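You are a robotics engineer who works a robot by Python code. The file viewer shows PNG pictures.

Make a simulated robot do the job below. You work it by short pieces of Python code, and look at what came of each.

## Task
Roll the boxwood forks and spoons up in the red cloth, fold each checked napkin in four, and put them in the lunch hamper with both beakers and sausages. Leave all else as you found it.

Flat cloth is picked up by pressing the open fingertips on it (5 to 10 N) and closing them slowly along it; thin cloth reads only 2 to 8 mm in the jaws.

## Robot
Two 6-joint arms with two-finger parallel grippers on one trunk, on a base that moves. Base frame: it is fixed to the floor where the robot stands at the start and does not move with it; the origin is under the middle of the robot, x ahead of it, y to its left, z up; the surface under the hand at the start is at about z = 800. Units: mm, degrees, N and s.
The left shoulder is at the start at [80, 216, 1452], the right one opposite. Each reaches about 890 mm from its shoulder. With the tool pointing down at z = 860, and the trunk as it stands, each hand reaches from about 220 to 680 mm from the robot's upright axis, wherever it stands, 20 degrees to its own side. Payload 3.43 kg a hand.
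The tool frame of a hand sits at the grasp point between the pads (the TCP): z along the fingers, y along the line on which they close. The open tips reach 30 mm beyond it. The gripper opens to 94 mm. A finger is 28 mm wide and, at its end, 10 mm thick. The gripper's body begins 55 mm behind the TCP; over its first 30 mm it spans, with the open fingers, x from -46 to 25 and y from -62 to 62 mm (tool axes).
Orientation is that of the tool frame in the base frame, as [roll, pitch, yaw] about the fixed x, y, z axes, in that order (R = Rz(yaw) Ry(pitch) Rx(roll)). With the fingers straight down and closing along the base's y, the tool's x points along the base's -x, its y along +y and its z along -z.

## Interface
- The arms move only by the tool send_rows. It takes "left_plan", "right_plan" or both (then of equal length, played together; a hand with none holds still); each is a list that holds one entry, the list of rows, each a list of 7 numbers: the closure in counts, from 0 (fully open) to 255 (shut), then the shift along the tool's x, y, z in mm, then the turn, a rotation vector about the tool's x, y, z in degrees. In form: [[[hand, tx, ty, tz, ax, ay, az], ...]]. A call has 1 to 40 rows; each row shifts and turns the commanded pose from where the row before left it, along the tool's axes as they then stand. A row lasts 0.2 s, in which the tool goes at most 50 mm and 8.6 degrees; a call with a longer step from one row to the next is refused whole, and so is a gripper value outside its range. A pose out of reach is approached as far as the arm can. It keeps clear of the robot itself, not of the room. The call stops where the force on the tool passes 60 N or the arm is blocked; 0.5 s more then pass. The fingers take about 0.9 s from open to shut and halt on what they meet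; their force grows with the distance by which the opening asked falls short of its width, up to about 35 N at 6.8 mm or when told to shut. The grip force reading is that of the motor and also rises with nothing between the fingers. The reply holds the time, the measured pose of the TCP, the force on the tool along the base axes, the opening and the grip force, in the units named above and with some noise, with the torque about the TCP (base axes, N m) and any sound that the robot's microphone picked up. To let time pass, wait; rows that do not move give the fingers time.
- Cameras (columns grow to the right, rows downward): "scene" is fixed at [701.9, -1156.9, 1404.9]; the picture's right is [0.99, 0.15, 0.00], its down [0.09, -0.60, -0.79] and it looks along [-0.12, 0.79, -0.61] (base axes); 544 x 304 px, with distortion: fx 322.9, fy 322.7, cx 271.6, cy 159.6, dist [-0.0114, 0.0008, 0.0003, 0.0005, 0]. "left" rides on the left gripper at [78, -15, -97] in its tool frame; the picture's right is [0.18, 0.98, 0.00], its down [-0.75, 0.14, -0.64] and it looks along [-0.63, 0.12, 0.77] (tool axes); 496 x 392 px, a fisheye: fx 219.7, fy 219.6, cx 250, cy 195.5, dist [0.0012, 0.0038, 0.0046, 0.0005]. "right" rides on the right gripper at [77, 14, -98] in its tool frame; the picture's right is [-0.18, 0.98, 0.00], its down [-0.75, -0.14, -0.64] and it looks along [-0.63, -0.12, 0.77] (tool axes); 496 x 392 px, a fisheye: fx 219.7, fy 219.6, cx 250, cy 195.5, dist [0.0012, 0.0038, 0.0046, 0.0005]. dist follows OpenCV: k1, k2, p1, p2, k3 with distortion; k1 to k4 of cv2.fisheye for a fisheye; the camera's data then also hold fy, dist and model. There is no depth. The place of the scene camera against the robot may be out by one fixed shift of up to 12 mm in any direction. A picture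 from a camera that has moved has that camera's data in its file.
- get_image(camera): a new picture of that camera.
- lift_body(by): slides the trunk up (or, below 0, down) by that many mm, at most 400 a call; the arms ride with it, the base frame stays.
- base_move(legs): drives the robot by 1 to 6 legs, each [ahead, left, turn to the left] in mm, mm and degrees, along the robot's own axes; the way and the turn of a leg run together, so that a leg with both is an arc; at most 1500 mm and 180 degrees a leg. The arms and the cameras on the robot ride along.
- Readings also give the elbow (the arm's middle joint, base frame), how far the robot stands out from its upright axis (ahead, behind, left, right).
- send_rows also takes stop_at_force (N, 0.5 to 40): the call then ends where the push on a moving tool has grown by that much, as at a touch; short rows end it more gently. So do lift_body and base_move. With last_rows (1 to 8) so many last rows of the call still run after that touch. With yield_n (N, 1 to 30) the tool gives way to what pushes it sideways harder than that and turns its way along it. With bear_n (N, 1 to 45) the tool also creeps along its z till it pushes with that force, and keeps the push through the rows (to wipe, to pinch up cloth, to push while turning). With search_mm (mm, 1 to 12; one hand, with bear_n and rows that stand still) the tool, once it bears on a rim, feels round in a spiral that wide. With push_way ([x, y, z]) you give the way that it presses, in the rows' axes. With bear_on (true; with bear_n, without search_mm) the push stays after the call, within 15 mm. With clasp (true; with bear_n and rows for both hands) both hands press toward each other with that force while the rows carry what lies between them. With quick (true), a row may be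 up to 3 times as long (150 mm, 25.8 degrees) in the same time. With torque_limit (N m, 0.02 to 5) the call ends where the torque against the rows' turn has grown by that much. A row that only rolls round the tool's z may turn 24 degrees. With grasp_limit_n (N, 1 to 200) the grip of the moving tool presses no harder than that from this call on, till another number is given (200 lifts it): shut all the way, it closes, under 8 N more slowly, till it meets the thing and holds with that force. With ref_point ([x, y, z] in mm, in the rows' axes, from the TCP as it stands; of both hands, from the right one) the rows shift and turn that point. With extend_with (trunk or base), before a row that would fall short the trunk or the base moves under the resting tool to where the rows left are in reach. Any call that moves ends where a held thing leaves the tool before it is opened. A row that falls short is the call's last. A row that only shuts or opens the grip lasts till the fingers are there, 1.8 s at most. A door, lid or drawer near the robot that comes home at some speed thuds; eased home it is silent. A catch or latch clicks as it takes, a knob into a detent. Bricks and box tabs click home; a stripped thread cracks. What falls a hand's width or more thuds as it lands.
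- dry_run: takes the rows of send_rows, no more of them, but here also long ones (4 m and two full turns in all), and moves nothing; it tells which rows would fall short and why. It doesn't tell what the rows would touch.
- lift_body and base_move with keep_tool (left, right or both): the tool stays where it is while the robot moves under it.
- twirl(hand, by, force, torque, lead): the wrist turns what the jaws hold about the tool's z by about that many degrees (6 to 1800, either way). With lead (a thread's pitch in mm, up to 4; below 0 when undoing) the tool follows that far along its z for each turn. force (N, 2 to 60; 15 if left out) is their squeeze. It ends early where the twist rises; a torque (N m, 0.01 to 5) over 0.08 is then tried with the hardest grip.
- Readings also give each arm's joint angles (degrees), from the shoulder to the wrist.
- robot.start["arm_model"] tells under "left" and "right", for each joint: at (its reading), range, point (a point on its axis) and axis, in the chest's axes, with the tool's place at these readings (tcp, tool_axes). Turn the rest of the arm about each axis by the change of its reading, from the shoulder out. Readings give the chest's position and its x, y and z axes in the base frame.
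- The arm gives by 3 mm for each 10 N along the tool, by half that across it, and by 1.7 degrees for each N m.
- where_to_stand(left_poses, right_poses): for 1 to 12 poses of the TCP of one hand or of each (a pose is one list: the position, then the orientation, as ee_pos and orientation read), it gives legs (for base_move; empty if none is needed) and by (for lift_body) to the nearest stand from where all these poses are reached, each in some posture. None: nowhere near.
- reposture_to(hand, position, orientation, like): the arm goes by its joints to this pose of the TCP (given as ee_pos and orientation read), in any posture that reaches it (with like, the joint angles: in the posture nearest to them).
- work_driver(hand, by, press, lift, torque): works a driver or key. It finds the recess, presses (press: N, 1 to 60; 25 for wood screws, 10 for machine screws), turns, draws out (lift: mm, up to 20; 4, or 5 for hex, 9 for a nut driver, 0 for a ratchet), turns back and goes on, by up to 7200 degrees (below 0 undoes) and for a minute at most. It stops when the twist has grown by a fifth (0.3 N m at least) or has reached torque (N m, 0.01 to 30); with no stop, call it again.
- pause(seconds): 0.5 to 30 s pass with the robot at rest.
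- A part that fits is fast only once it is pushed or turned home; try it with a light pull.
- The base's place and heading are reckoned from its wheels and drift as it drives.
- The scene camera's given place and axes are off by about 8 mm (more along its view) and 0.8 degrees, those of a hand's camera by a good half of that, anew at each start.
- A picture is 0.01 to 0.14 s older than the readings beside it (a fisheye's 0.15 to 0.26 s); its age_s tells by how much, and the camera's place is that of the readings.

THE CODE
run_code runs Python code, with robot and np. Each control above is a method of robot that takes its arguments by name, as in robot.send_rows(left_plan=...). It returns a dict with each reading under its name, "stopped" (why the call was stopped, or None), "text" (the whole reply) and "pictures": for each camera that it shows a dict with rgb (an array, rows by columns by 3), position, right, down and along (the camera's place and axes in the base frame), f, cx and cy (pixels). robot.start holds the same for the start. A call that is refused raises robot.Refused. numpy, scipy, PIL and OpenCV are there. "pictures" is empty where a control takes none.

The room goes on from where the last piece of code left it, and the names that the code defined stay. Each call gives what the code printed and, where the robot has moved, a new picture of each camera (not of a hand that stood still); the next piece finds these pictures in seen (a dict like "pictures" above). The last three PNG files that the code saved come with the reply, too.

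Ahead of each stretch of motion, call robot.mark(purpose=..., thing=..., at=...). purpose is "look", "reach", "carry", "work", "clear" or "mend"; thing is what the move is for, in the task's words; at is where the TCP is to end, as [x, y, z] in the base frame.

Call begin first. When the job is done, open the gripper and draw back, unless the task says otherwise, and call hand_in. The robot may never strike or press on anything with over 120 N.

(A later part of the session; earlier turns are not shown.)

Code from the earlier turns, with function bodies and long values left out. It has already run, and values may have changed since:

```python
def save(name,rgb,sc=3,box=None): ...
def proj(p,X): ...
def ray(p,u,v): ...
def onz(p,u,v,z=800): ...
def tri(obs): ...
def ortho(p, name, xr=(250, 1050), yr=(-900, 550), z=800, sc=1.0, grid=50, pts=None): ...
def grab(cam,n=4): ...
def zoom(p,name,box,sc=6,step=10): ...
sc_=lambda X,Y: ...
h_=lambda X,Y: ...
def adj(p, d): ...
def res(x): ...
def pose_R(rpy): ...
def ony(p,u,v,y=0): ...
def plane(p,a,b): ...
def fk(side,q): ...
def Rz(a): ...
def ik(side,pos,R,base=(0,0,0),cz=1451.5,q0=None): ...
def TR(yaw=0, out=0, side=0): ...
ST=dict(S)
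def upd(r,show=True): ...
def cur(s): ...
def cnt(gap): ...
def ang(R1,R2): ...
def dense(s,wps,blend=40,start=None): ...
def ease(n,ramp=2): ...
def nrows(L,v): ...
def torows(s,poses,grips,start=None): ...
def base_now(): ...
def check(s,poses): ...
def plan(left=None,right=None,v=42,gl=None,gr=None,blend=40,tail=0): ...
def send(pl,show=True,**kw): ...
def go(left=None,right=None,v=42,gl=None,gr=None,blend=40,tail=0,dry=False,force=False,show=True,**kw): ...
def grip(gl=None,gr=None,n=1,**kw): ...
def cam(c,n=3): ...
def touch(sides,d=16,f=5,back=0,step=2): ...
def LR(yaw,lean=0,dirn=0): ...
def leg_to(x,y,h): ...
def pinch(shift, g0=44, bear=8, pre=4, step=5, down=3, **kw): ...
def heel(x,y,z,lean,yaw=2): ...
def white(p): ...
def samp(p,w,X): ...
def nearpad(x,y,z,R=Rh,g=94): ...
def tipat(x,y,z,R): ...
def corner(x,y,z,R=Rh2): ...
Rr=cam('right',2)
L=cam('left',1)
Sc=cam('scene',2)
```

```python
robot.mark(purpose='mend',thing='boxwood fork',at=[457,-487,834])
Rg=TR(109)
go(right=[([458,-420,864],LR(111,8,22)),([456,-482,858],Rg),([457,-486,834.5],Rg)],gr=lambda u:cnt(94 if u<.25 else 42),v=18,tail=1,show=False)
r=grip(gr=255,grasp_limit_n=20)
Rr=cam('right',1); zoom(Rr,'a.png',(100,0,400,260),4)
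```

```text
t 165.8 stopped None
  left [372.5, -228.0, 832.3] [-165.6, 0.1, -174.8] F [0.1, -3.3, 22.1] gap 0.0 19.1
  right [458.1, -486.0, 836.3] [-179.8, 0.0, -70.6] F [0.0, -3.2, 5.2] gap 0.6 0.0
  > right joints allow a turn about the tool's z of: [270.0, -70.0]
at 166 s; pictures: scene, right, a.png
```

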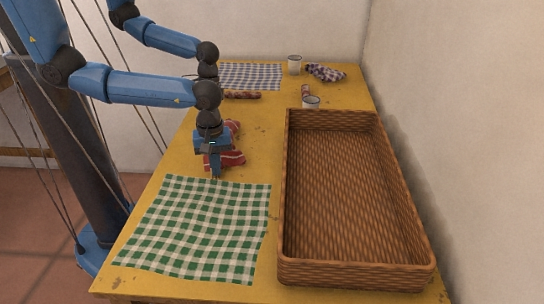

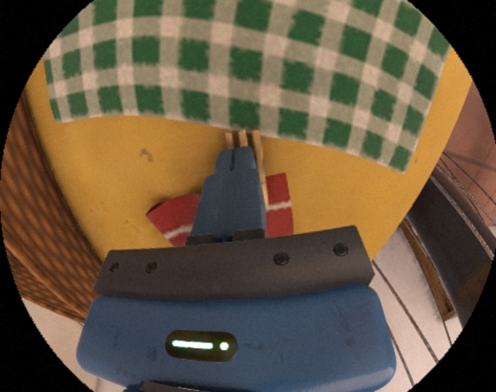

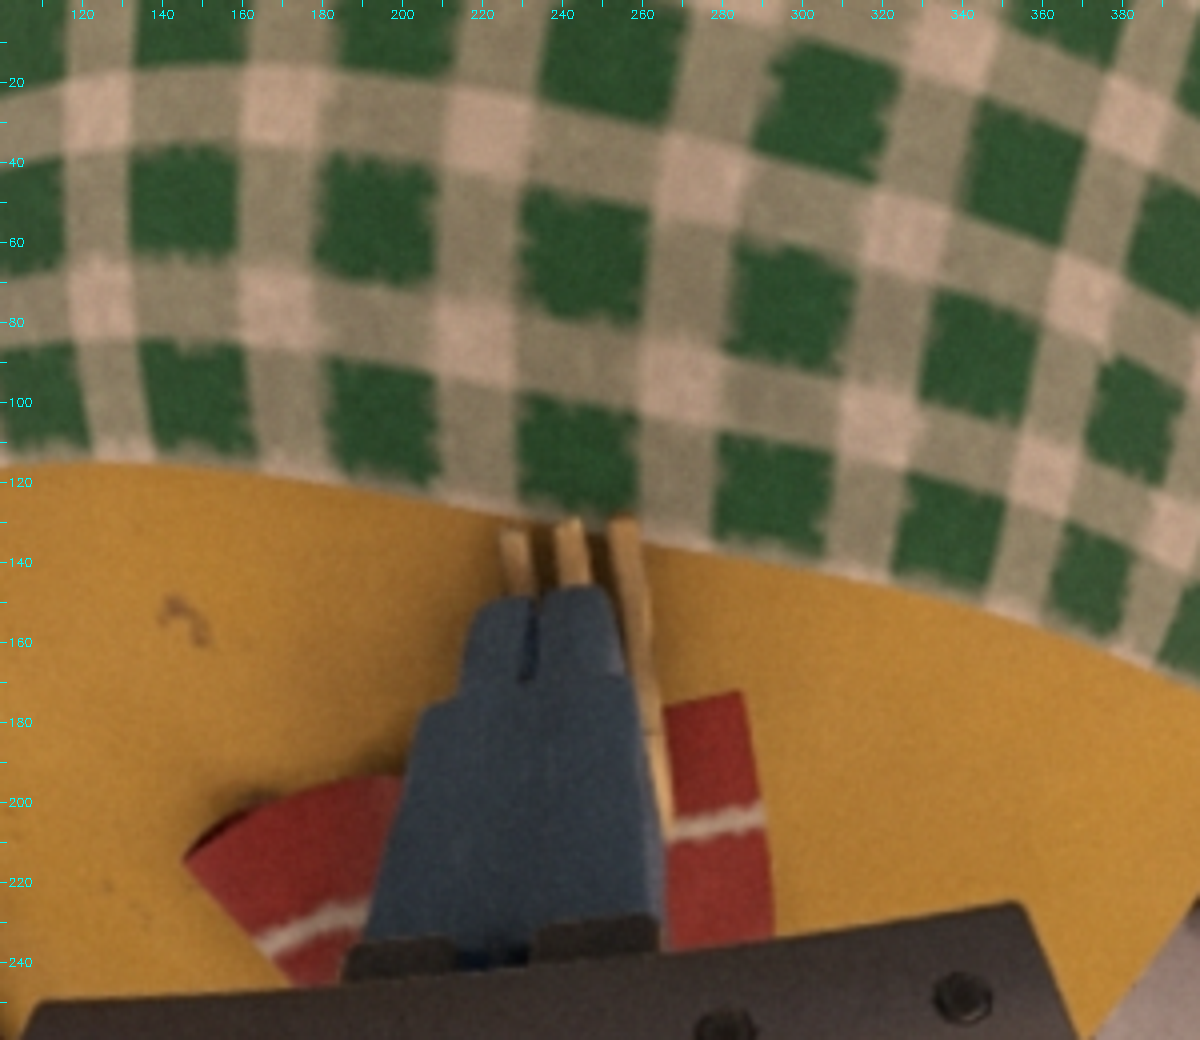

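```python
go(right=[([454,-488,841],Rg)],gr=cnt(36),v=6,tail=3,show=False)
Rr=cam('right',2); ortho(Rr,'a.png',xr=(400,520),yr=(-540,-420),z=805,sc=6,grid=10)
```

```text
at 167 s; pictures: scene, right, a.png
```

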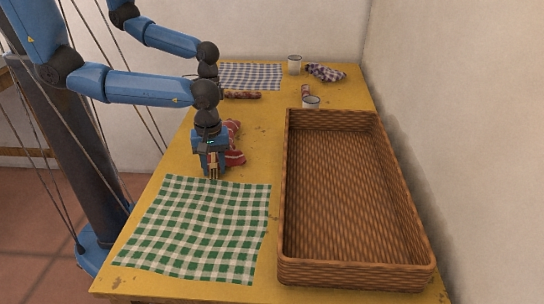

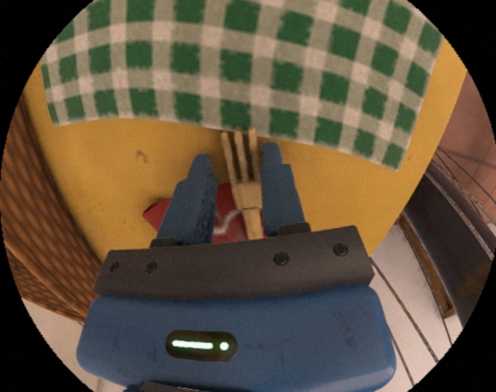

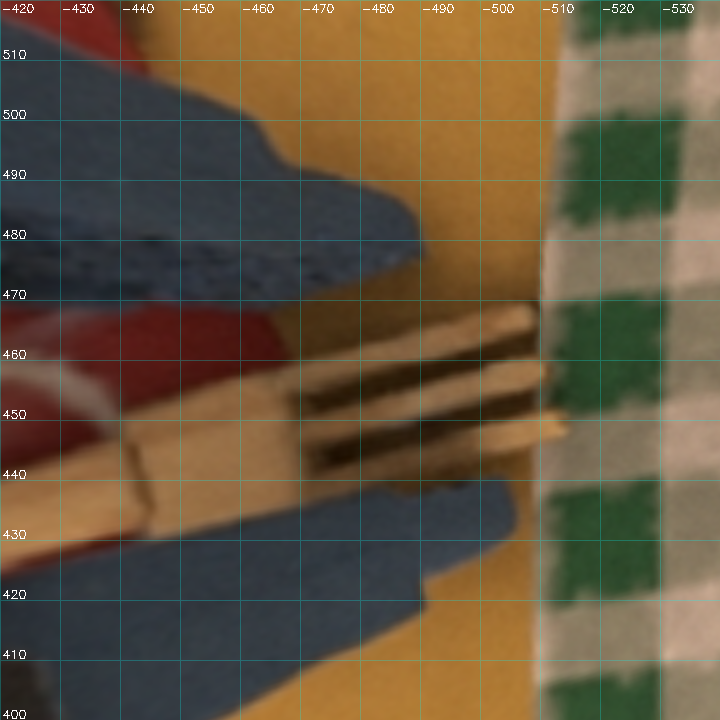

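```python
Rg=TR(105)
go(right=[([453.5,-490,831],Rg)],v=7,tail=1,show=False)
r=grip(gr=255,grasp_limit_n=20)
if ST['right_finger_gap']>15:
    robot.mark(purpose='mend',thing='boxwood fork',at=[470,-550,846])
    go(right=[([457,-503,838],Rg),([470,-551,846],Rg)],v=12,stop_at_force=14)
L=cam('left',1); zoom(L,'c.png',(0,60,320,260),4)
Sc=cam('scene',2); zoom(Sc,'b.png',(170,110,270,200),10)
```

```text
t 170.1 stopped None
  left [372.5, -228.0, 832.3] [-165.6, 0.1, -174.8] F [0.1, -2.9, 22.4] gap 0.0 18.9
  right [453.4, -490.1, 831.4] [-180.0, 0.0, -75.0] F [-0.2, -1.4, 1.9] gap 22.7 21.2
  > right joints allow a turn about the tool's z of: [270.0, -70.0]
t 173.5 stopped None
  left [372.5, -228.0, 832.3] [-165.6, 0.1, -174.8] F [0.0, -2.9, 22.1] gap 0.0 19.1
  right [469.8, -551.2, 846.7] [-179.9, 0.0, -75.0] F [0.5, -2.0, -0.4] gap 22.7 20.5
  > right joints allow a turn about the tool's z of: [280.0, -60.0]
at 174 s; pictures: scene, right, c.png, b.png
```

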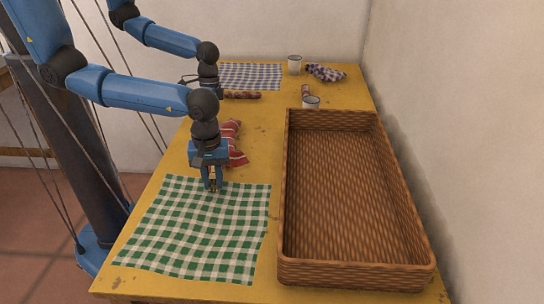

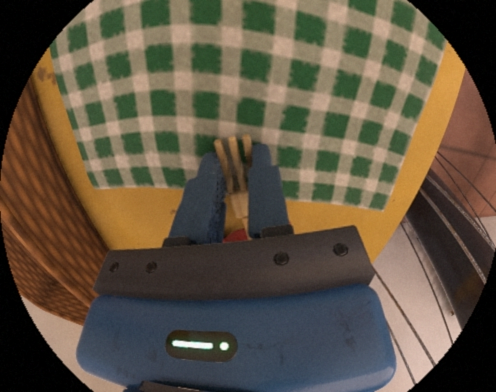

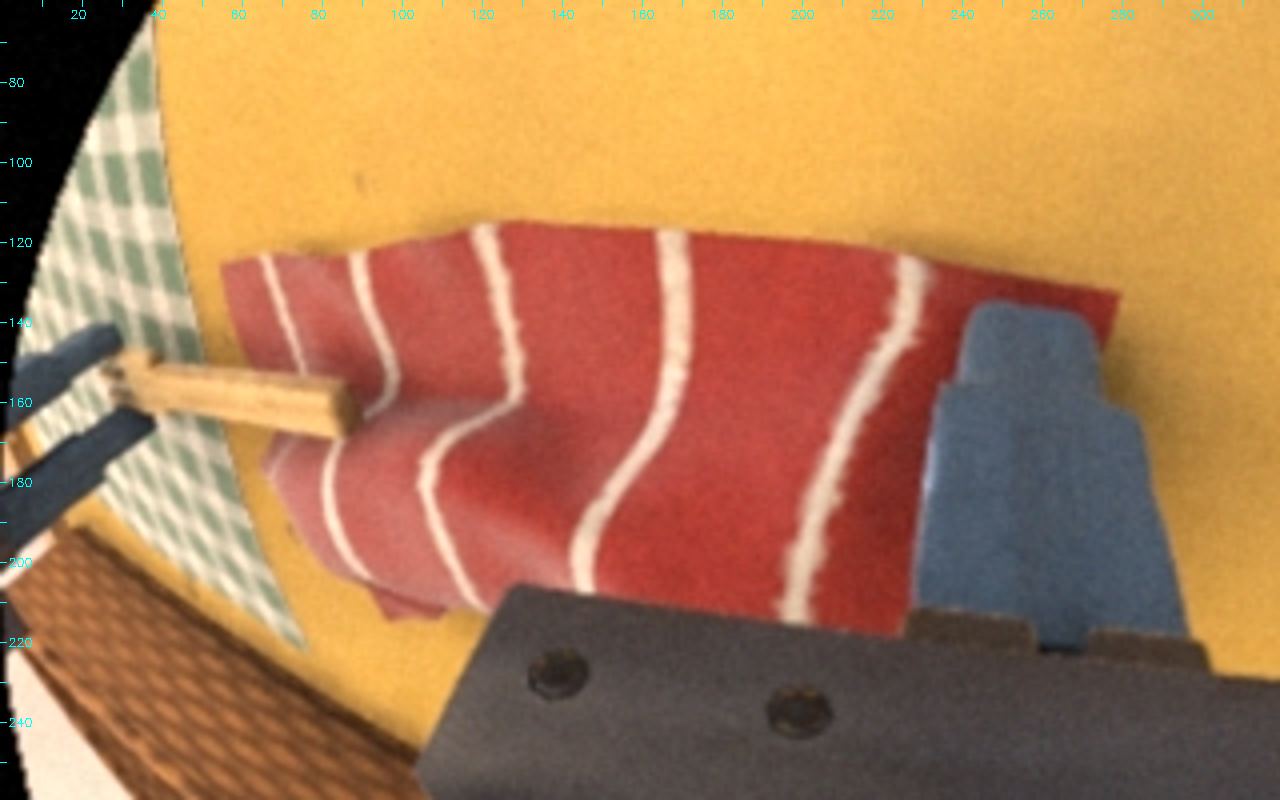

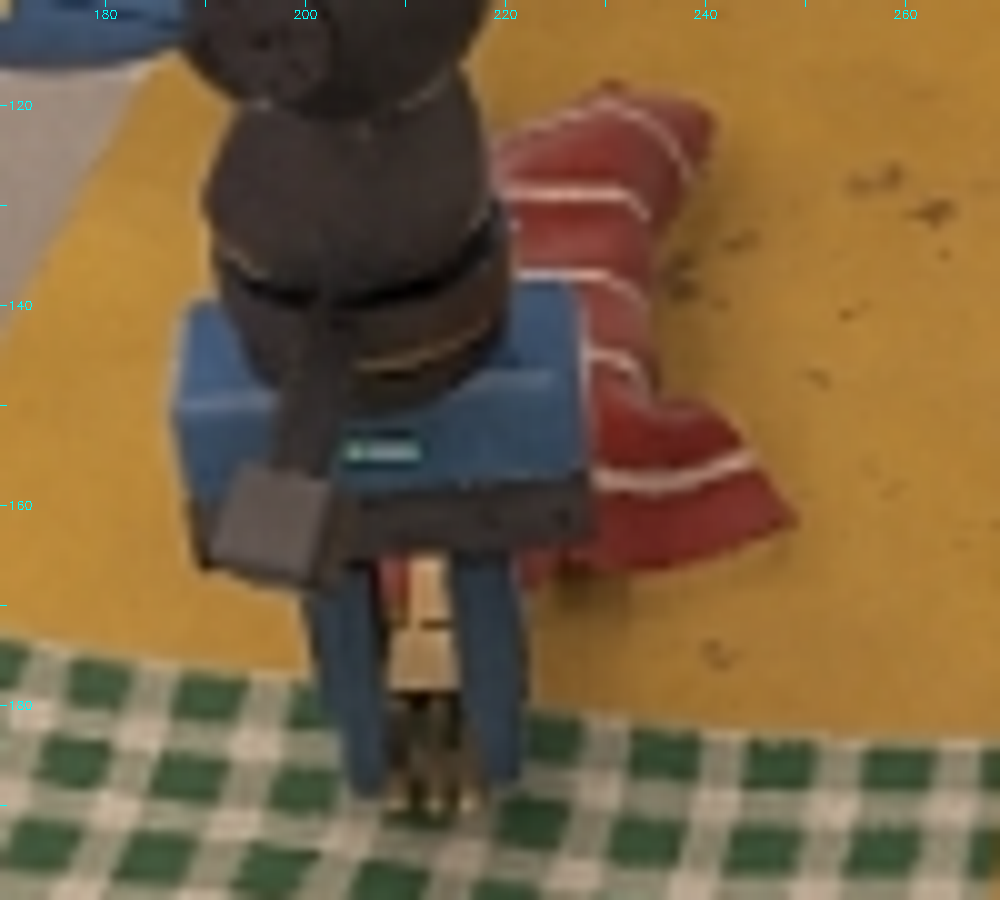

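```python
robot.mark(purpose='mend',thing='boxwood fork',at=[470,-690,834])
go(right=[([472,-600,856],TR(100)),([470,-688,850],TR(93)),([470,-690,834],TR(93))],left=[([372,-222,860],LR(5,8,-85)),([410,-225,930],TR(5))],gl=lambda u:255 if u<.3 else cnt(52),v=30,show=False)
grip(gr=cnt(36),show=False)
go(right=[([470,-680,880],TR(90)),([430,-440,930],TR(10))],gr=cnt(52),v=42)
Rr=cam('right',2);L=cam('left',2);Sc=cam('scene',3)
ortho(L,'a.png',xr=(300,600),yr=(-520,-170),z=804,sc=3)
ortho(Rr,'b.png',xr=(300,600),yr=(-520,-170),z=804,sc=3)
zoom(Sc,'c.png',(160,100,280,220),8)
```

```text
t 181.3 stopped None
  left [407.7, -224.5, 920.7] [179.6, -0.2, -175.0] F [0.4, 0.0, -0.6] gap 52.2 0.0
  right [429.8, -440.6, 930.4] [-179.9, 0.2, -169.9] F [-0.4, -2.2, -1.6] gap 51.5 0.1
  > right joints allow a turn about the tool's z of: [160.0, -170.0]
at 181 s; pictures: scene, right, left, a.png, b.png, c.png
```

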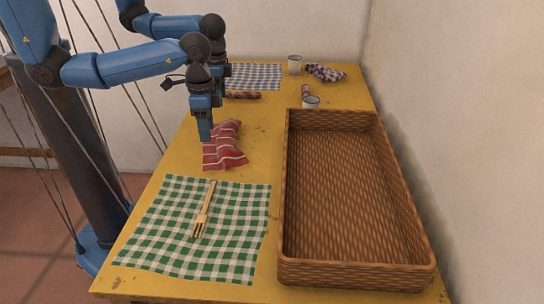

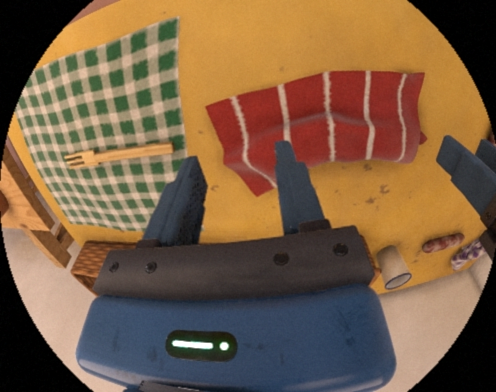

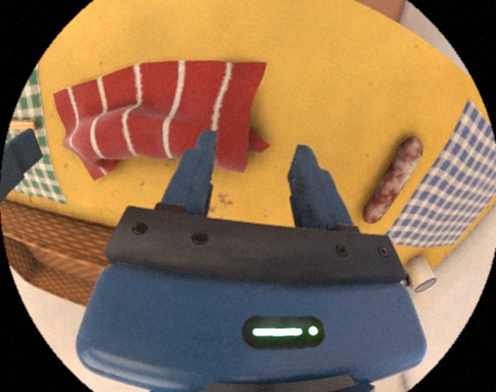

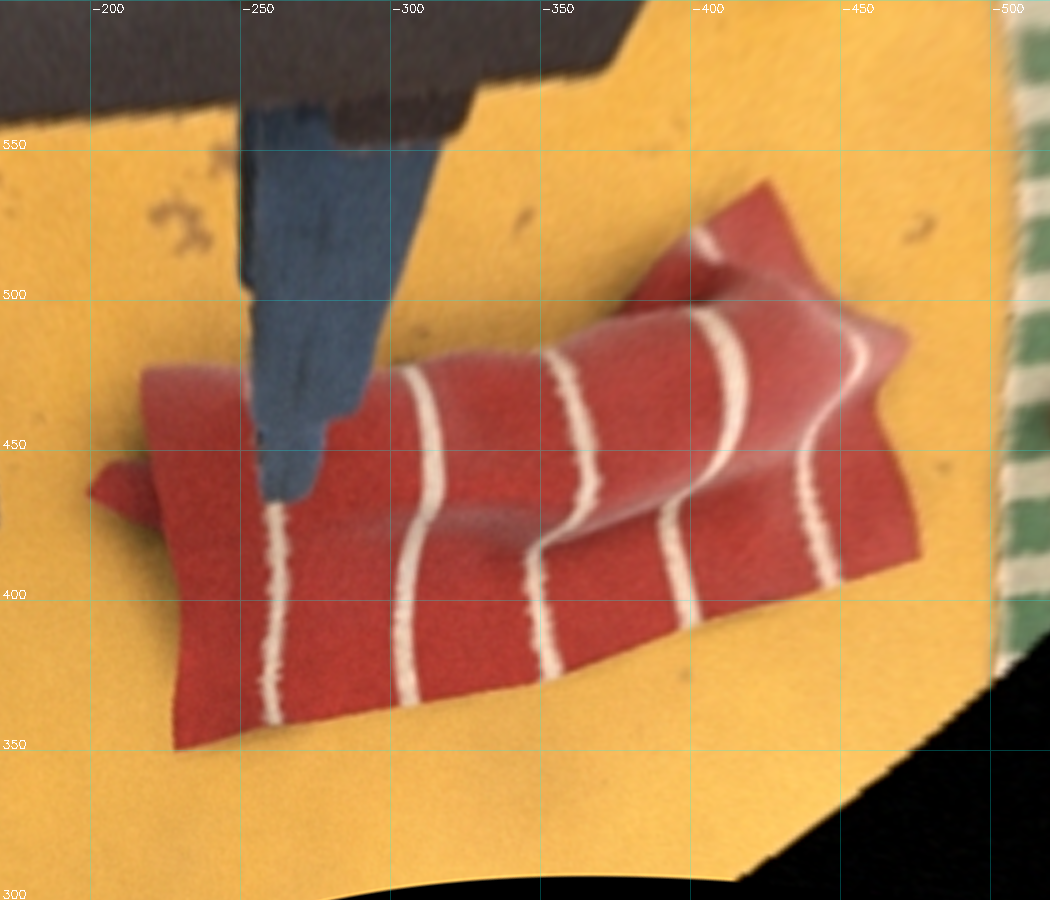

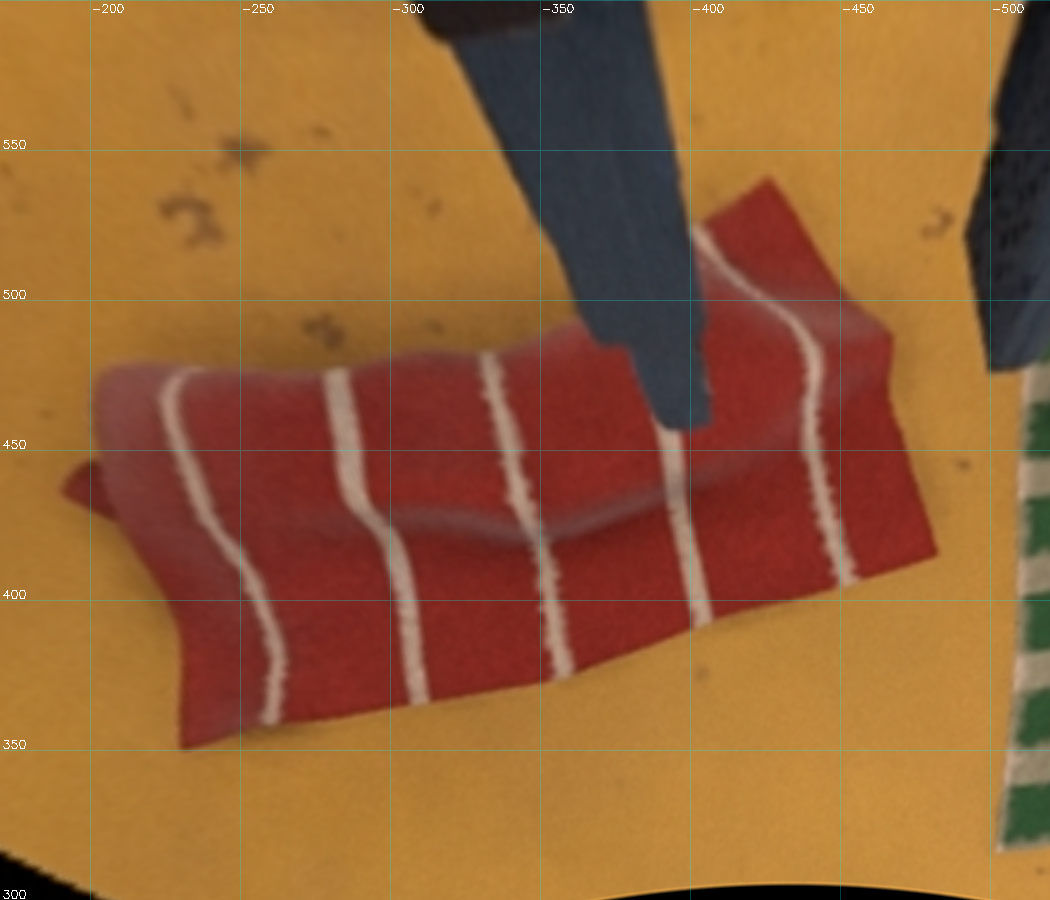

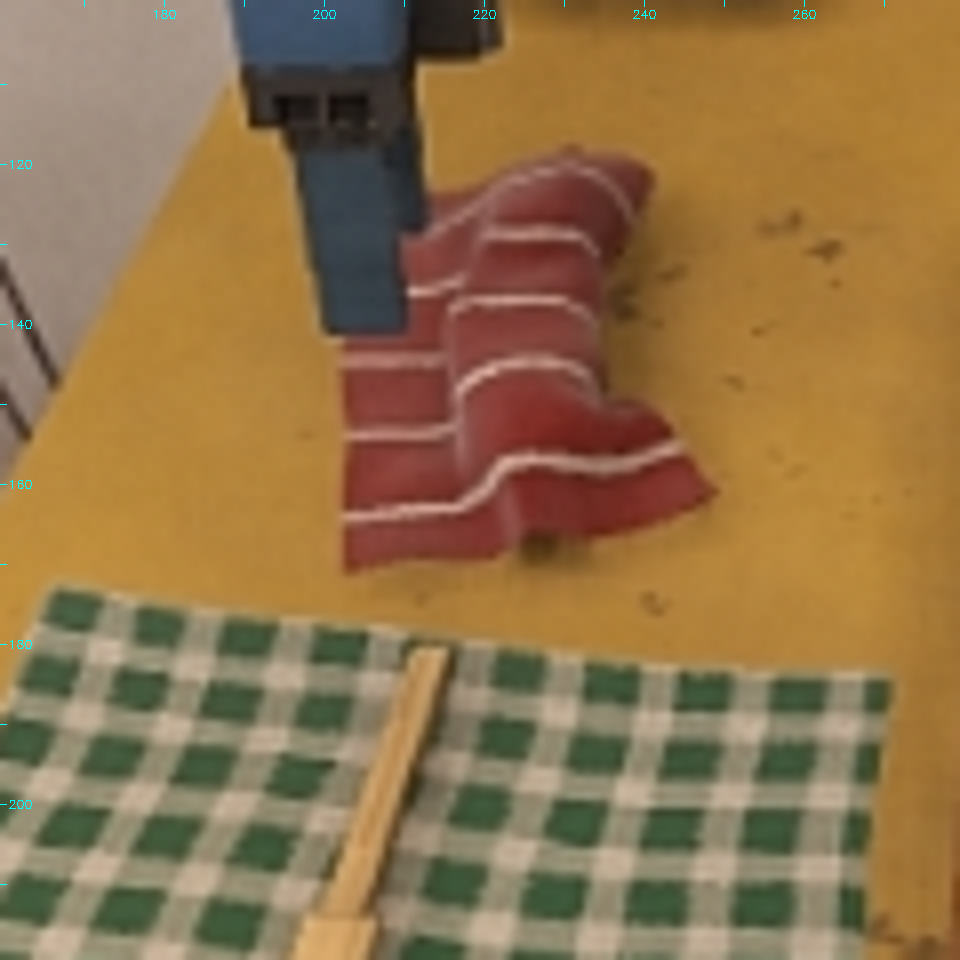

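```python
robot.mark(purpose='mend',thing='red cloth',at=[377,-266,831])
go(left=[([380,-264,880],TR(9)),([377,-266,837],TR(9))],right=[([421,-436,880],TR(16)),([420,-436,837],TR(16))],v=25,tail=1,show=False)
r=pinch({'left':(2.5,-15),'right':(-4,14)},g0=52,bear=7,step=4.3,down=4)
ok=min(ST['left_finger_gap'],ST['right_finger_gap'])>0.8
if ok:
    robot.mark(purpose='mend',thing='red cloth',at=[490,-280,930])
    go(left=[([410,-279,880],LR(8,-5)),([478,-272,925],LR(6,-14))],right=[([445,-420,880],LR(12,-5)),([503,-414,925],LR(8,-14))],v=20)
Rr=cam('right',2);L=cam('left',2);Sc=cam('scene',3)
zoom(L,'a.png',(0,0,380,260),3); zoom(Rr,'b.png',(120,0,496,260),3); zoom(Sc,'c.png',(170,90,300,190),9)
```

```text
t 186.7 stopped None
  left [380.4, -282.5, 831.5] [-179.8, 0.3, -171.1] F [2.2, -4.4, 7.7] gap 6.1 5.2
  right [415.8, -419.6, 831.7] [179.2, -0.2, -164.2] F [-1.3, 1.8, 5.0] gap 3.8 3.7
  > left joints allow a turn about the tool's z of: [210.0, -130.0]
  > right joints allow a turn about the tool's z of: [160.0, -170.0]
t 189.3 stopped None
  left [478.2, -272.8, 921.4] [178.9, -14.0, -173.9] F [1.7, -10.3, 0.7] gap 5.8 4.6
  right [501.8, -413.3, 923.0] [177.6, -13.6, -171.5] F [-1.6, 6.4, -0.6] gap 4.2 5.1
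  > left joints allow a turn about the tool's z of: [200.0, -140.0]
  > right joints allow a turn about the tool's z of: [160.0, -180.0]
at 190 s; pictures: scene, right, left, a.png, b.png, c.png
```

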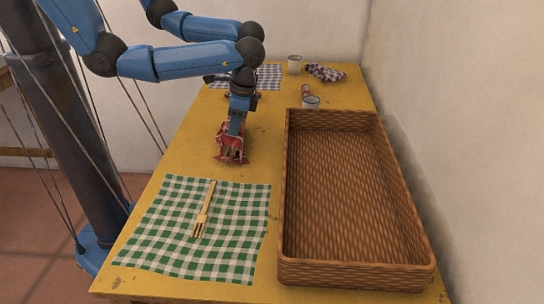

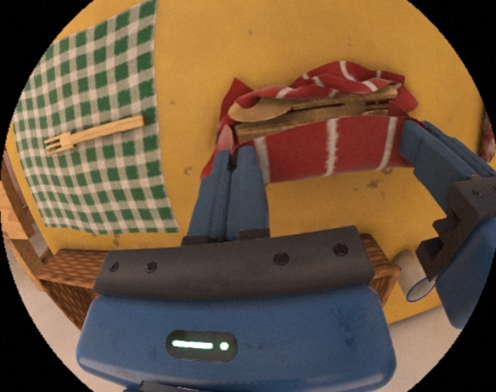

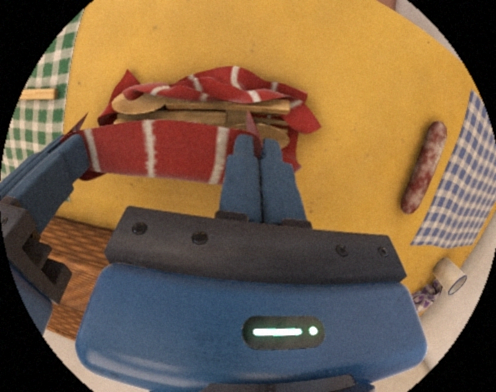

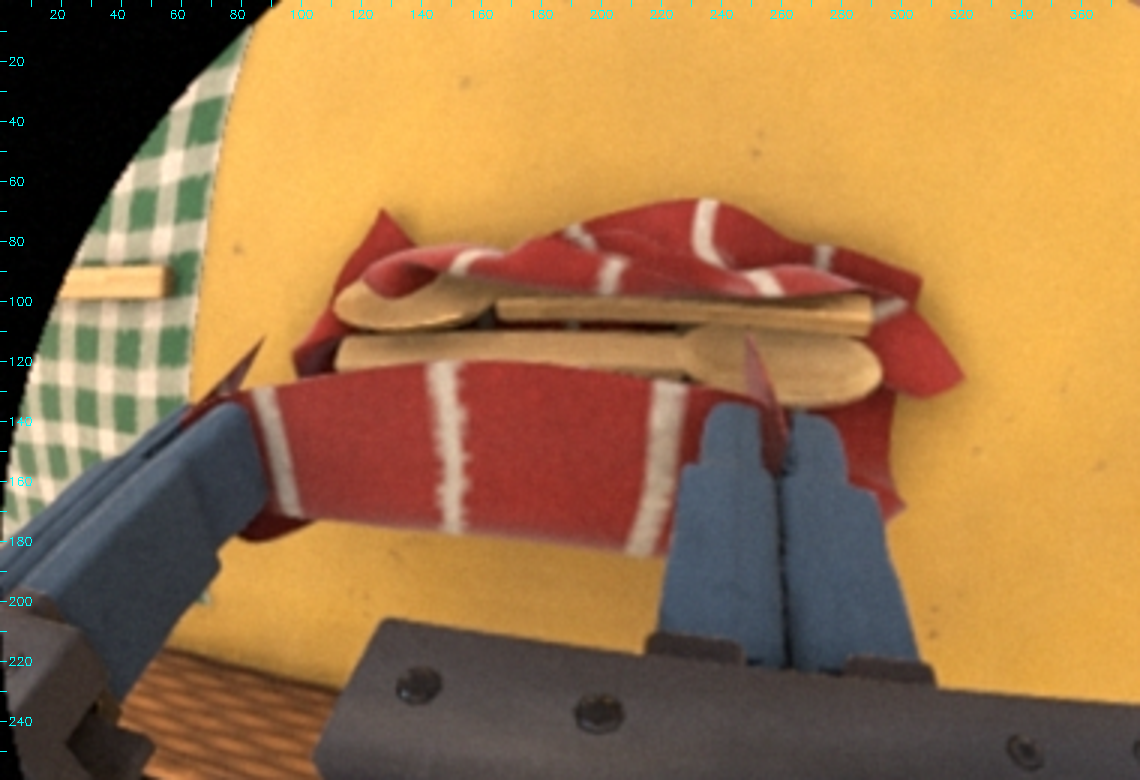

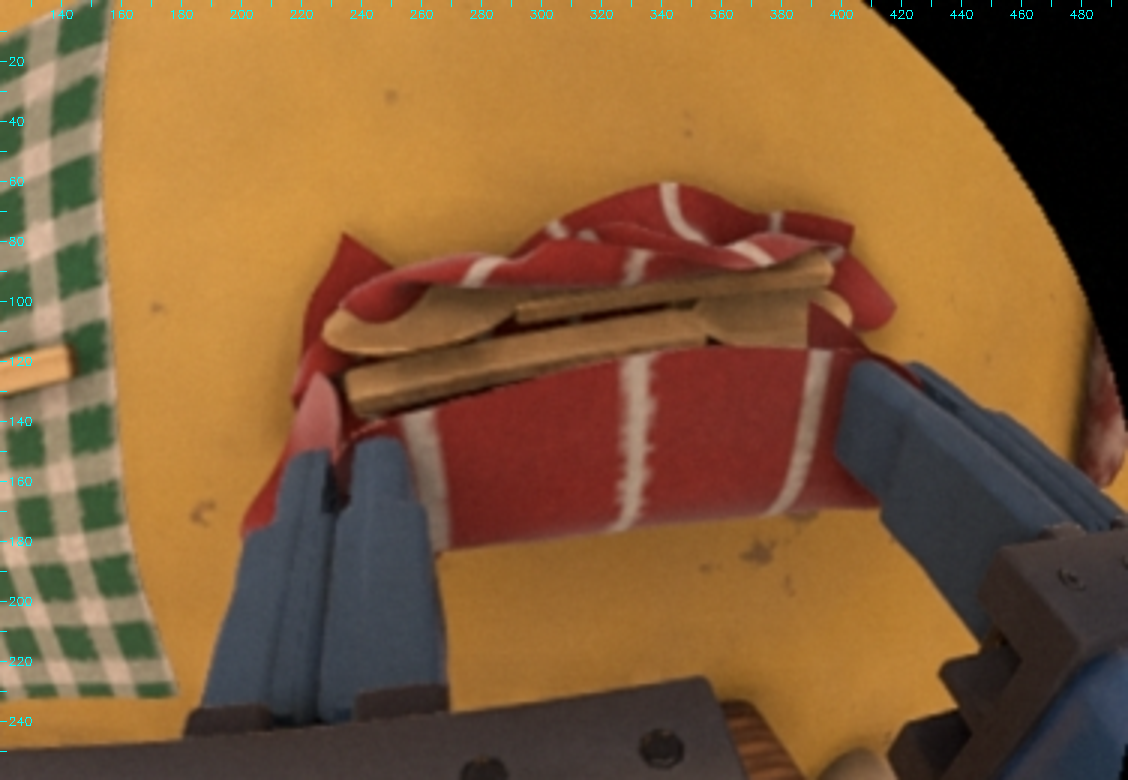

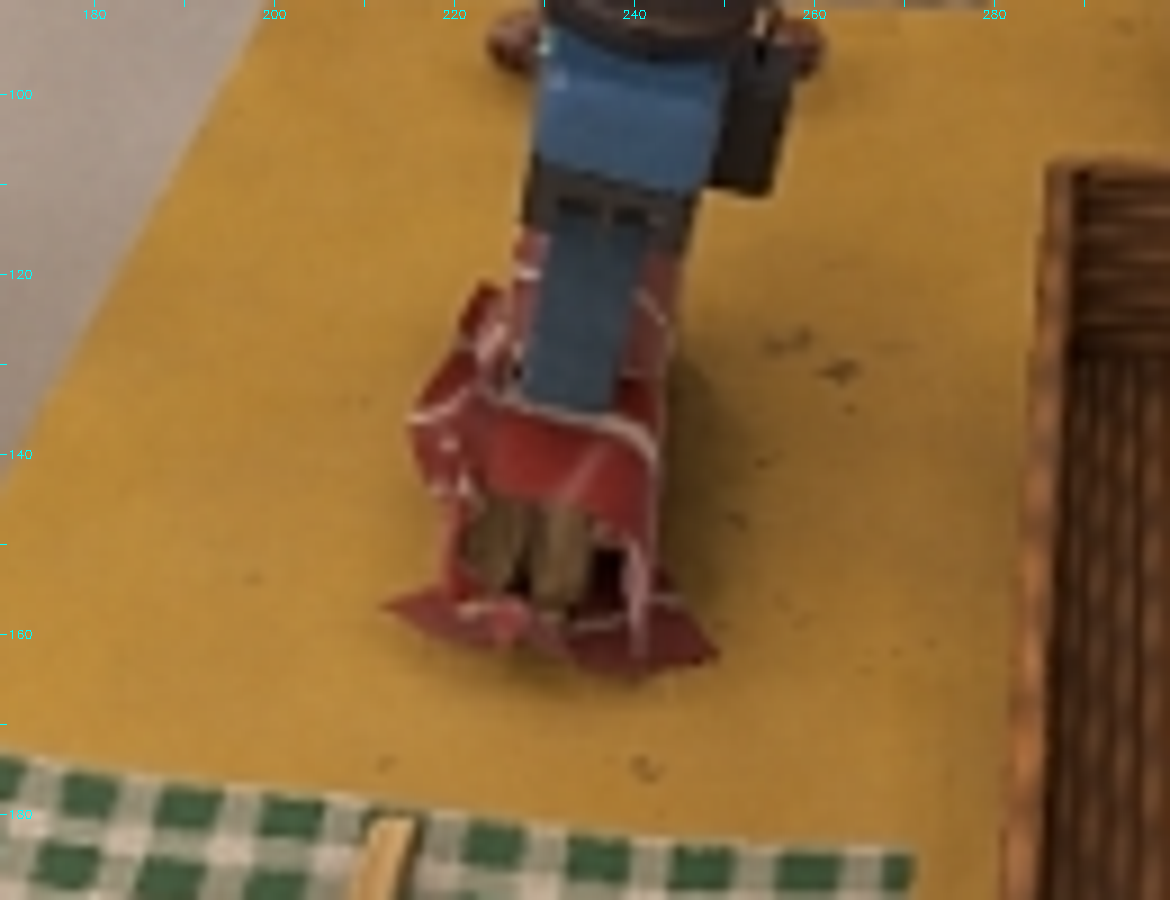

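```python
robot.mark(purpose='mend',thing='red cloth',at=[598,-268,842])
go(left=[([545,-273,905],LR(4,-14)),([585,-270,866],LR(4,-8)),([594,-269,843],LR(4,-4))],right=[([560,-409,905],LR(5,-14)),([598,-407,866],LR(4,-8)),([606,-407,843],LR(4,-4))],v=20)
grip(gl=cnt(30),gr=cnt(30),show=False)
go(left=[([596,-268,890],LR(4,-3)),([480,-235,935],LR(4,-6))],right=[([606,-409,890],LR(4,-3)),([490,-445,935],LR(4,-6))],v=35,gl=lambda u:cnt(30 if u<.4 else 52),gr=lambda u:cnt(30 if u<.4 else 52))
Rr=cam('right',2);L=cam('left',2);Sc=cam('scene',3)
ortho(L,'a.png',xr=(350,660),yr=(-520,-170),z=806,sc=3)
ortho(Rr,'b.png',xr=(350,660),yr=(-520,-170),z=806,sc=3)
zoom(Sc,'c.png',(170,90,300,190),9)
```

```text
t 193.2 stopped None
  left [592.5, -269.1, 844.1] [179.7, -4.0, -176.1] F [1.8, -10.8, 1.6] gap 1.9 34.2
  right [606.7, -407.1, 843.6] [-179.9, -4.2, -175.9] F [-1.8, 6.7, 1.7] gap 1.9 34.5
  > left joints allow a turn about the tool's z of: [0.0, 0.0]
  > right joints allow a turn about the tool's z of: [160.0, -180.0]
t 196.9 stopped None
  left [479.8, -232.8, 934.8] [178.6, -6.3, -175.5] F [2.8, -2.5, 1.0] gap 51.8 0.0
  right [488.8, -447.0, 934.1] [-179.6, -5.6, -176.6] F [-0.3, -3.6, -0.2] gap 51.8 0.0
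  > left joints allow a turn about the tool's z of: [190.0, -140.0]
  > right joints allow a turn about the tool's z of: [160.0, -180.0]
at 197 s; pictures: scene, right, left, a.png, b.png, c.png
```

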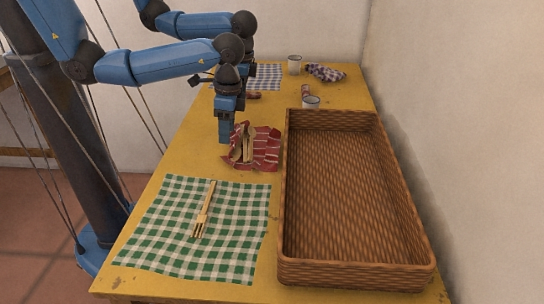

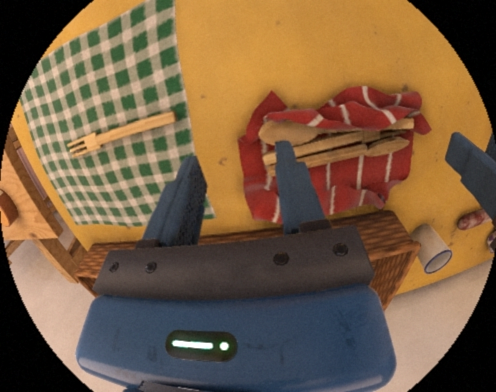

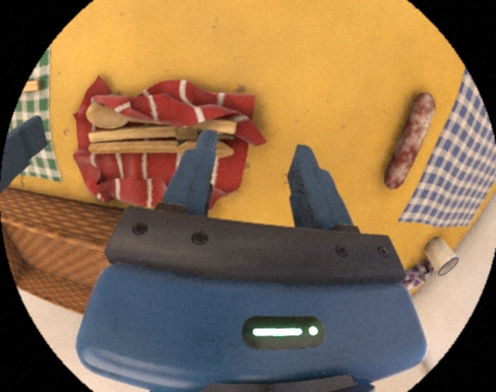

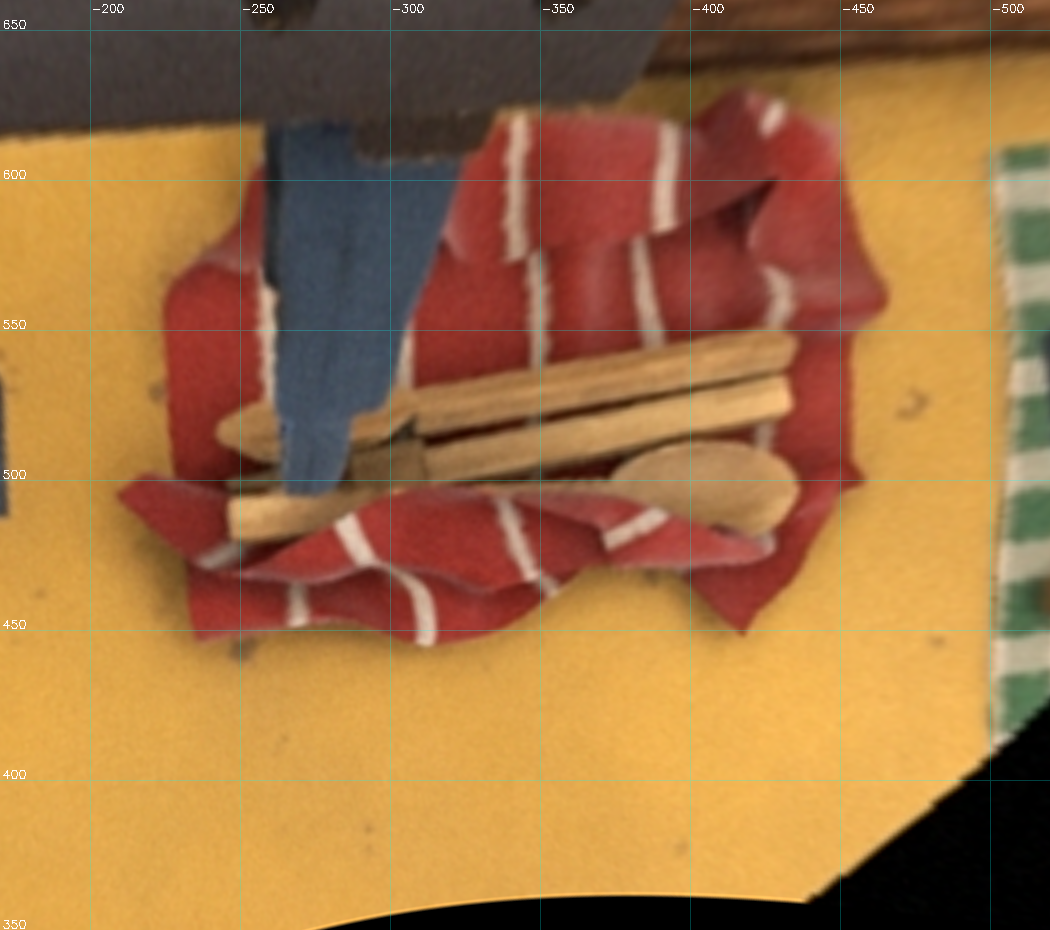

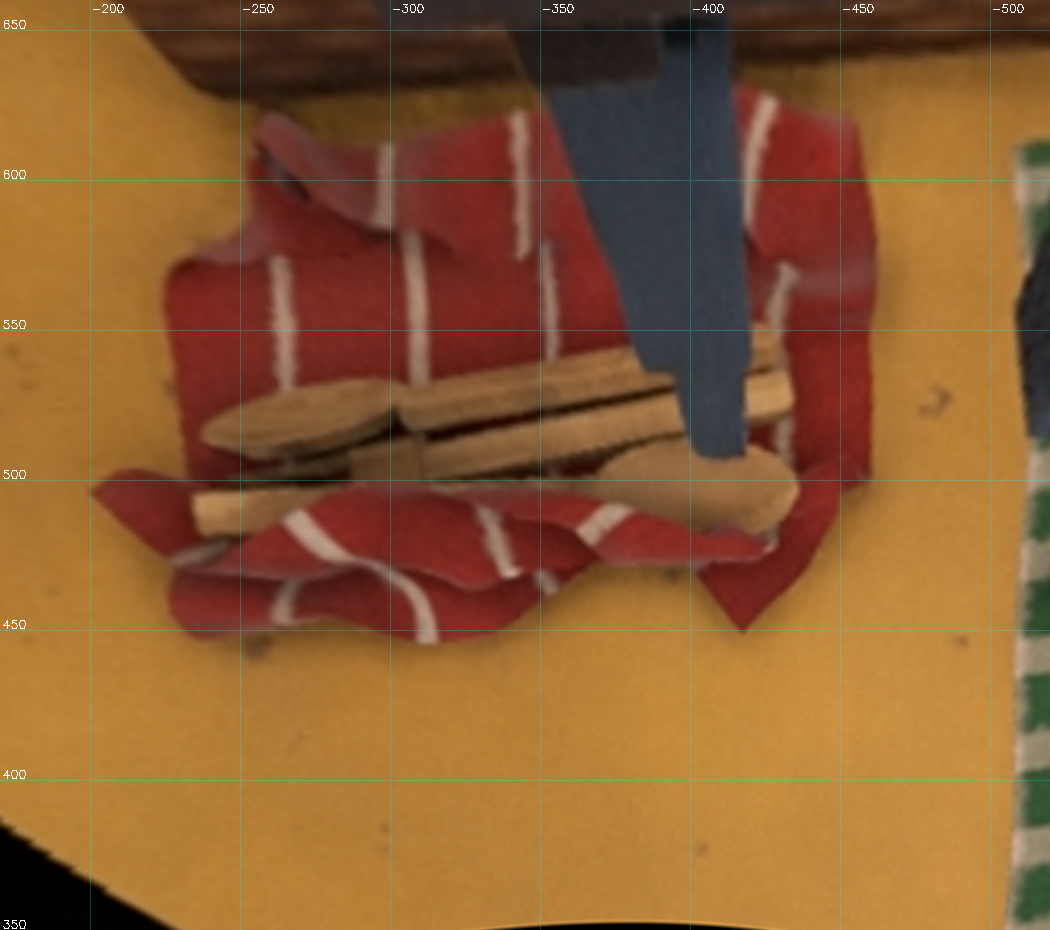

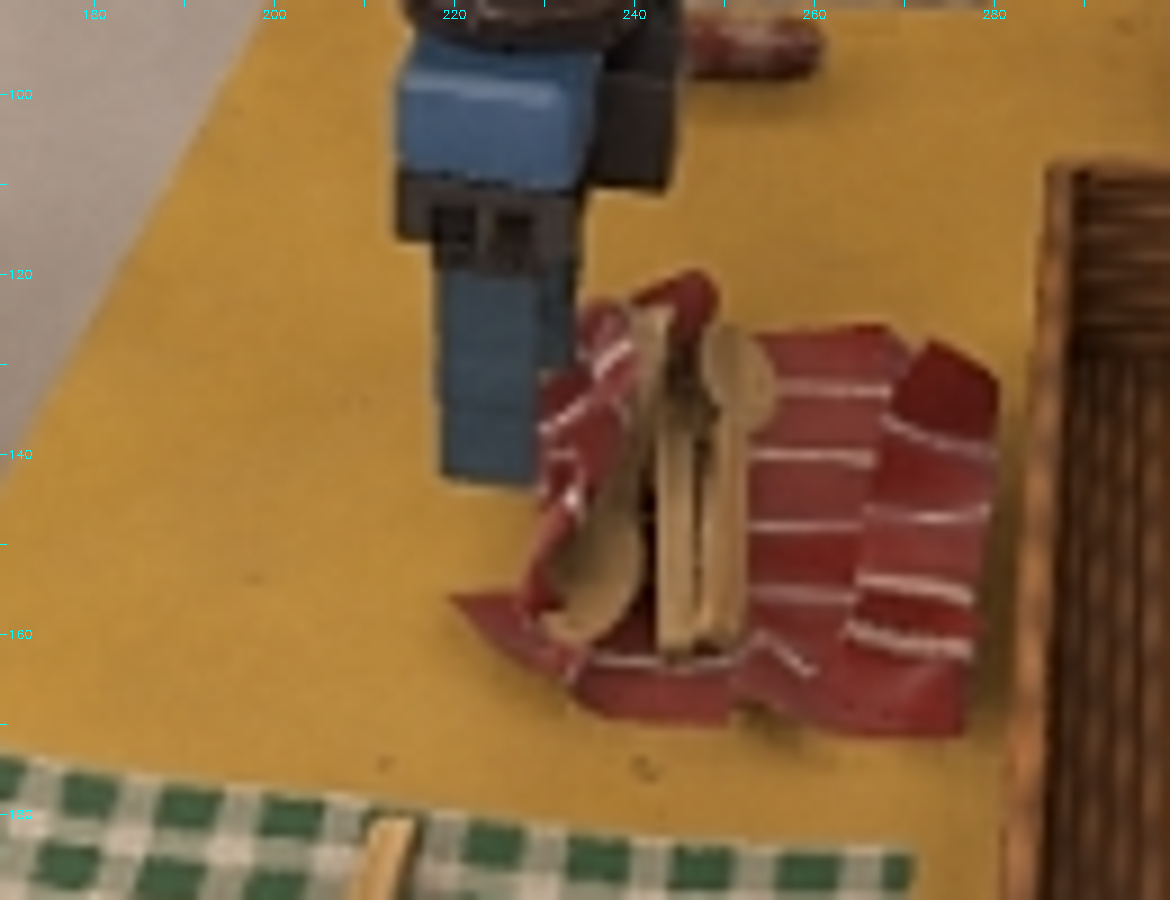

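```python
Rr=cam('right',5);L=cam('left',5)
zoom(L,'a.png',(60,65,280,215),6); zoom(Rr,'b.png',(230,75,450,230),6)
```

```text
at 197 s; pictures: a.png, b.png
```

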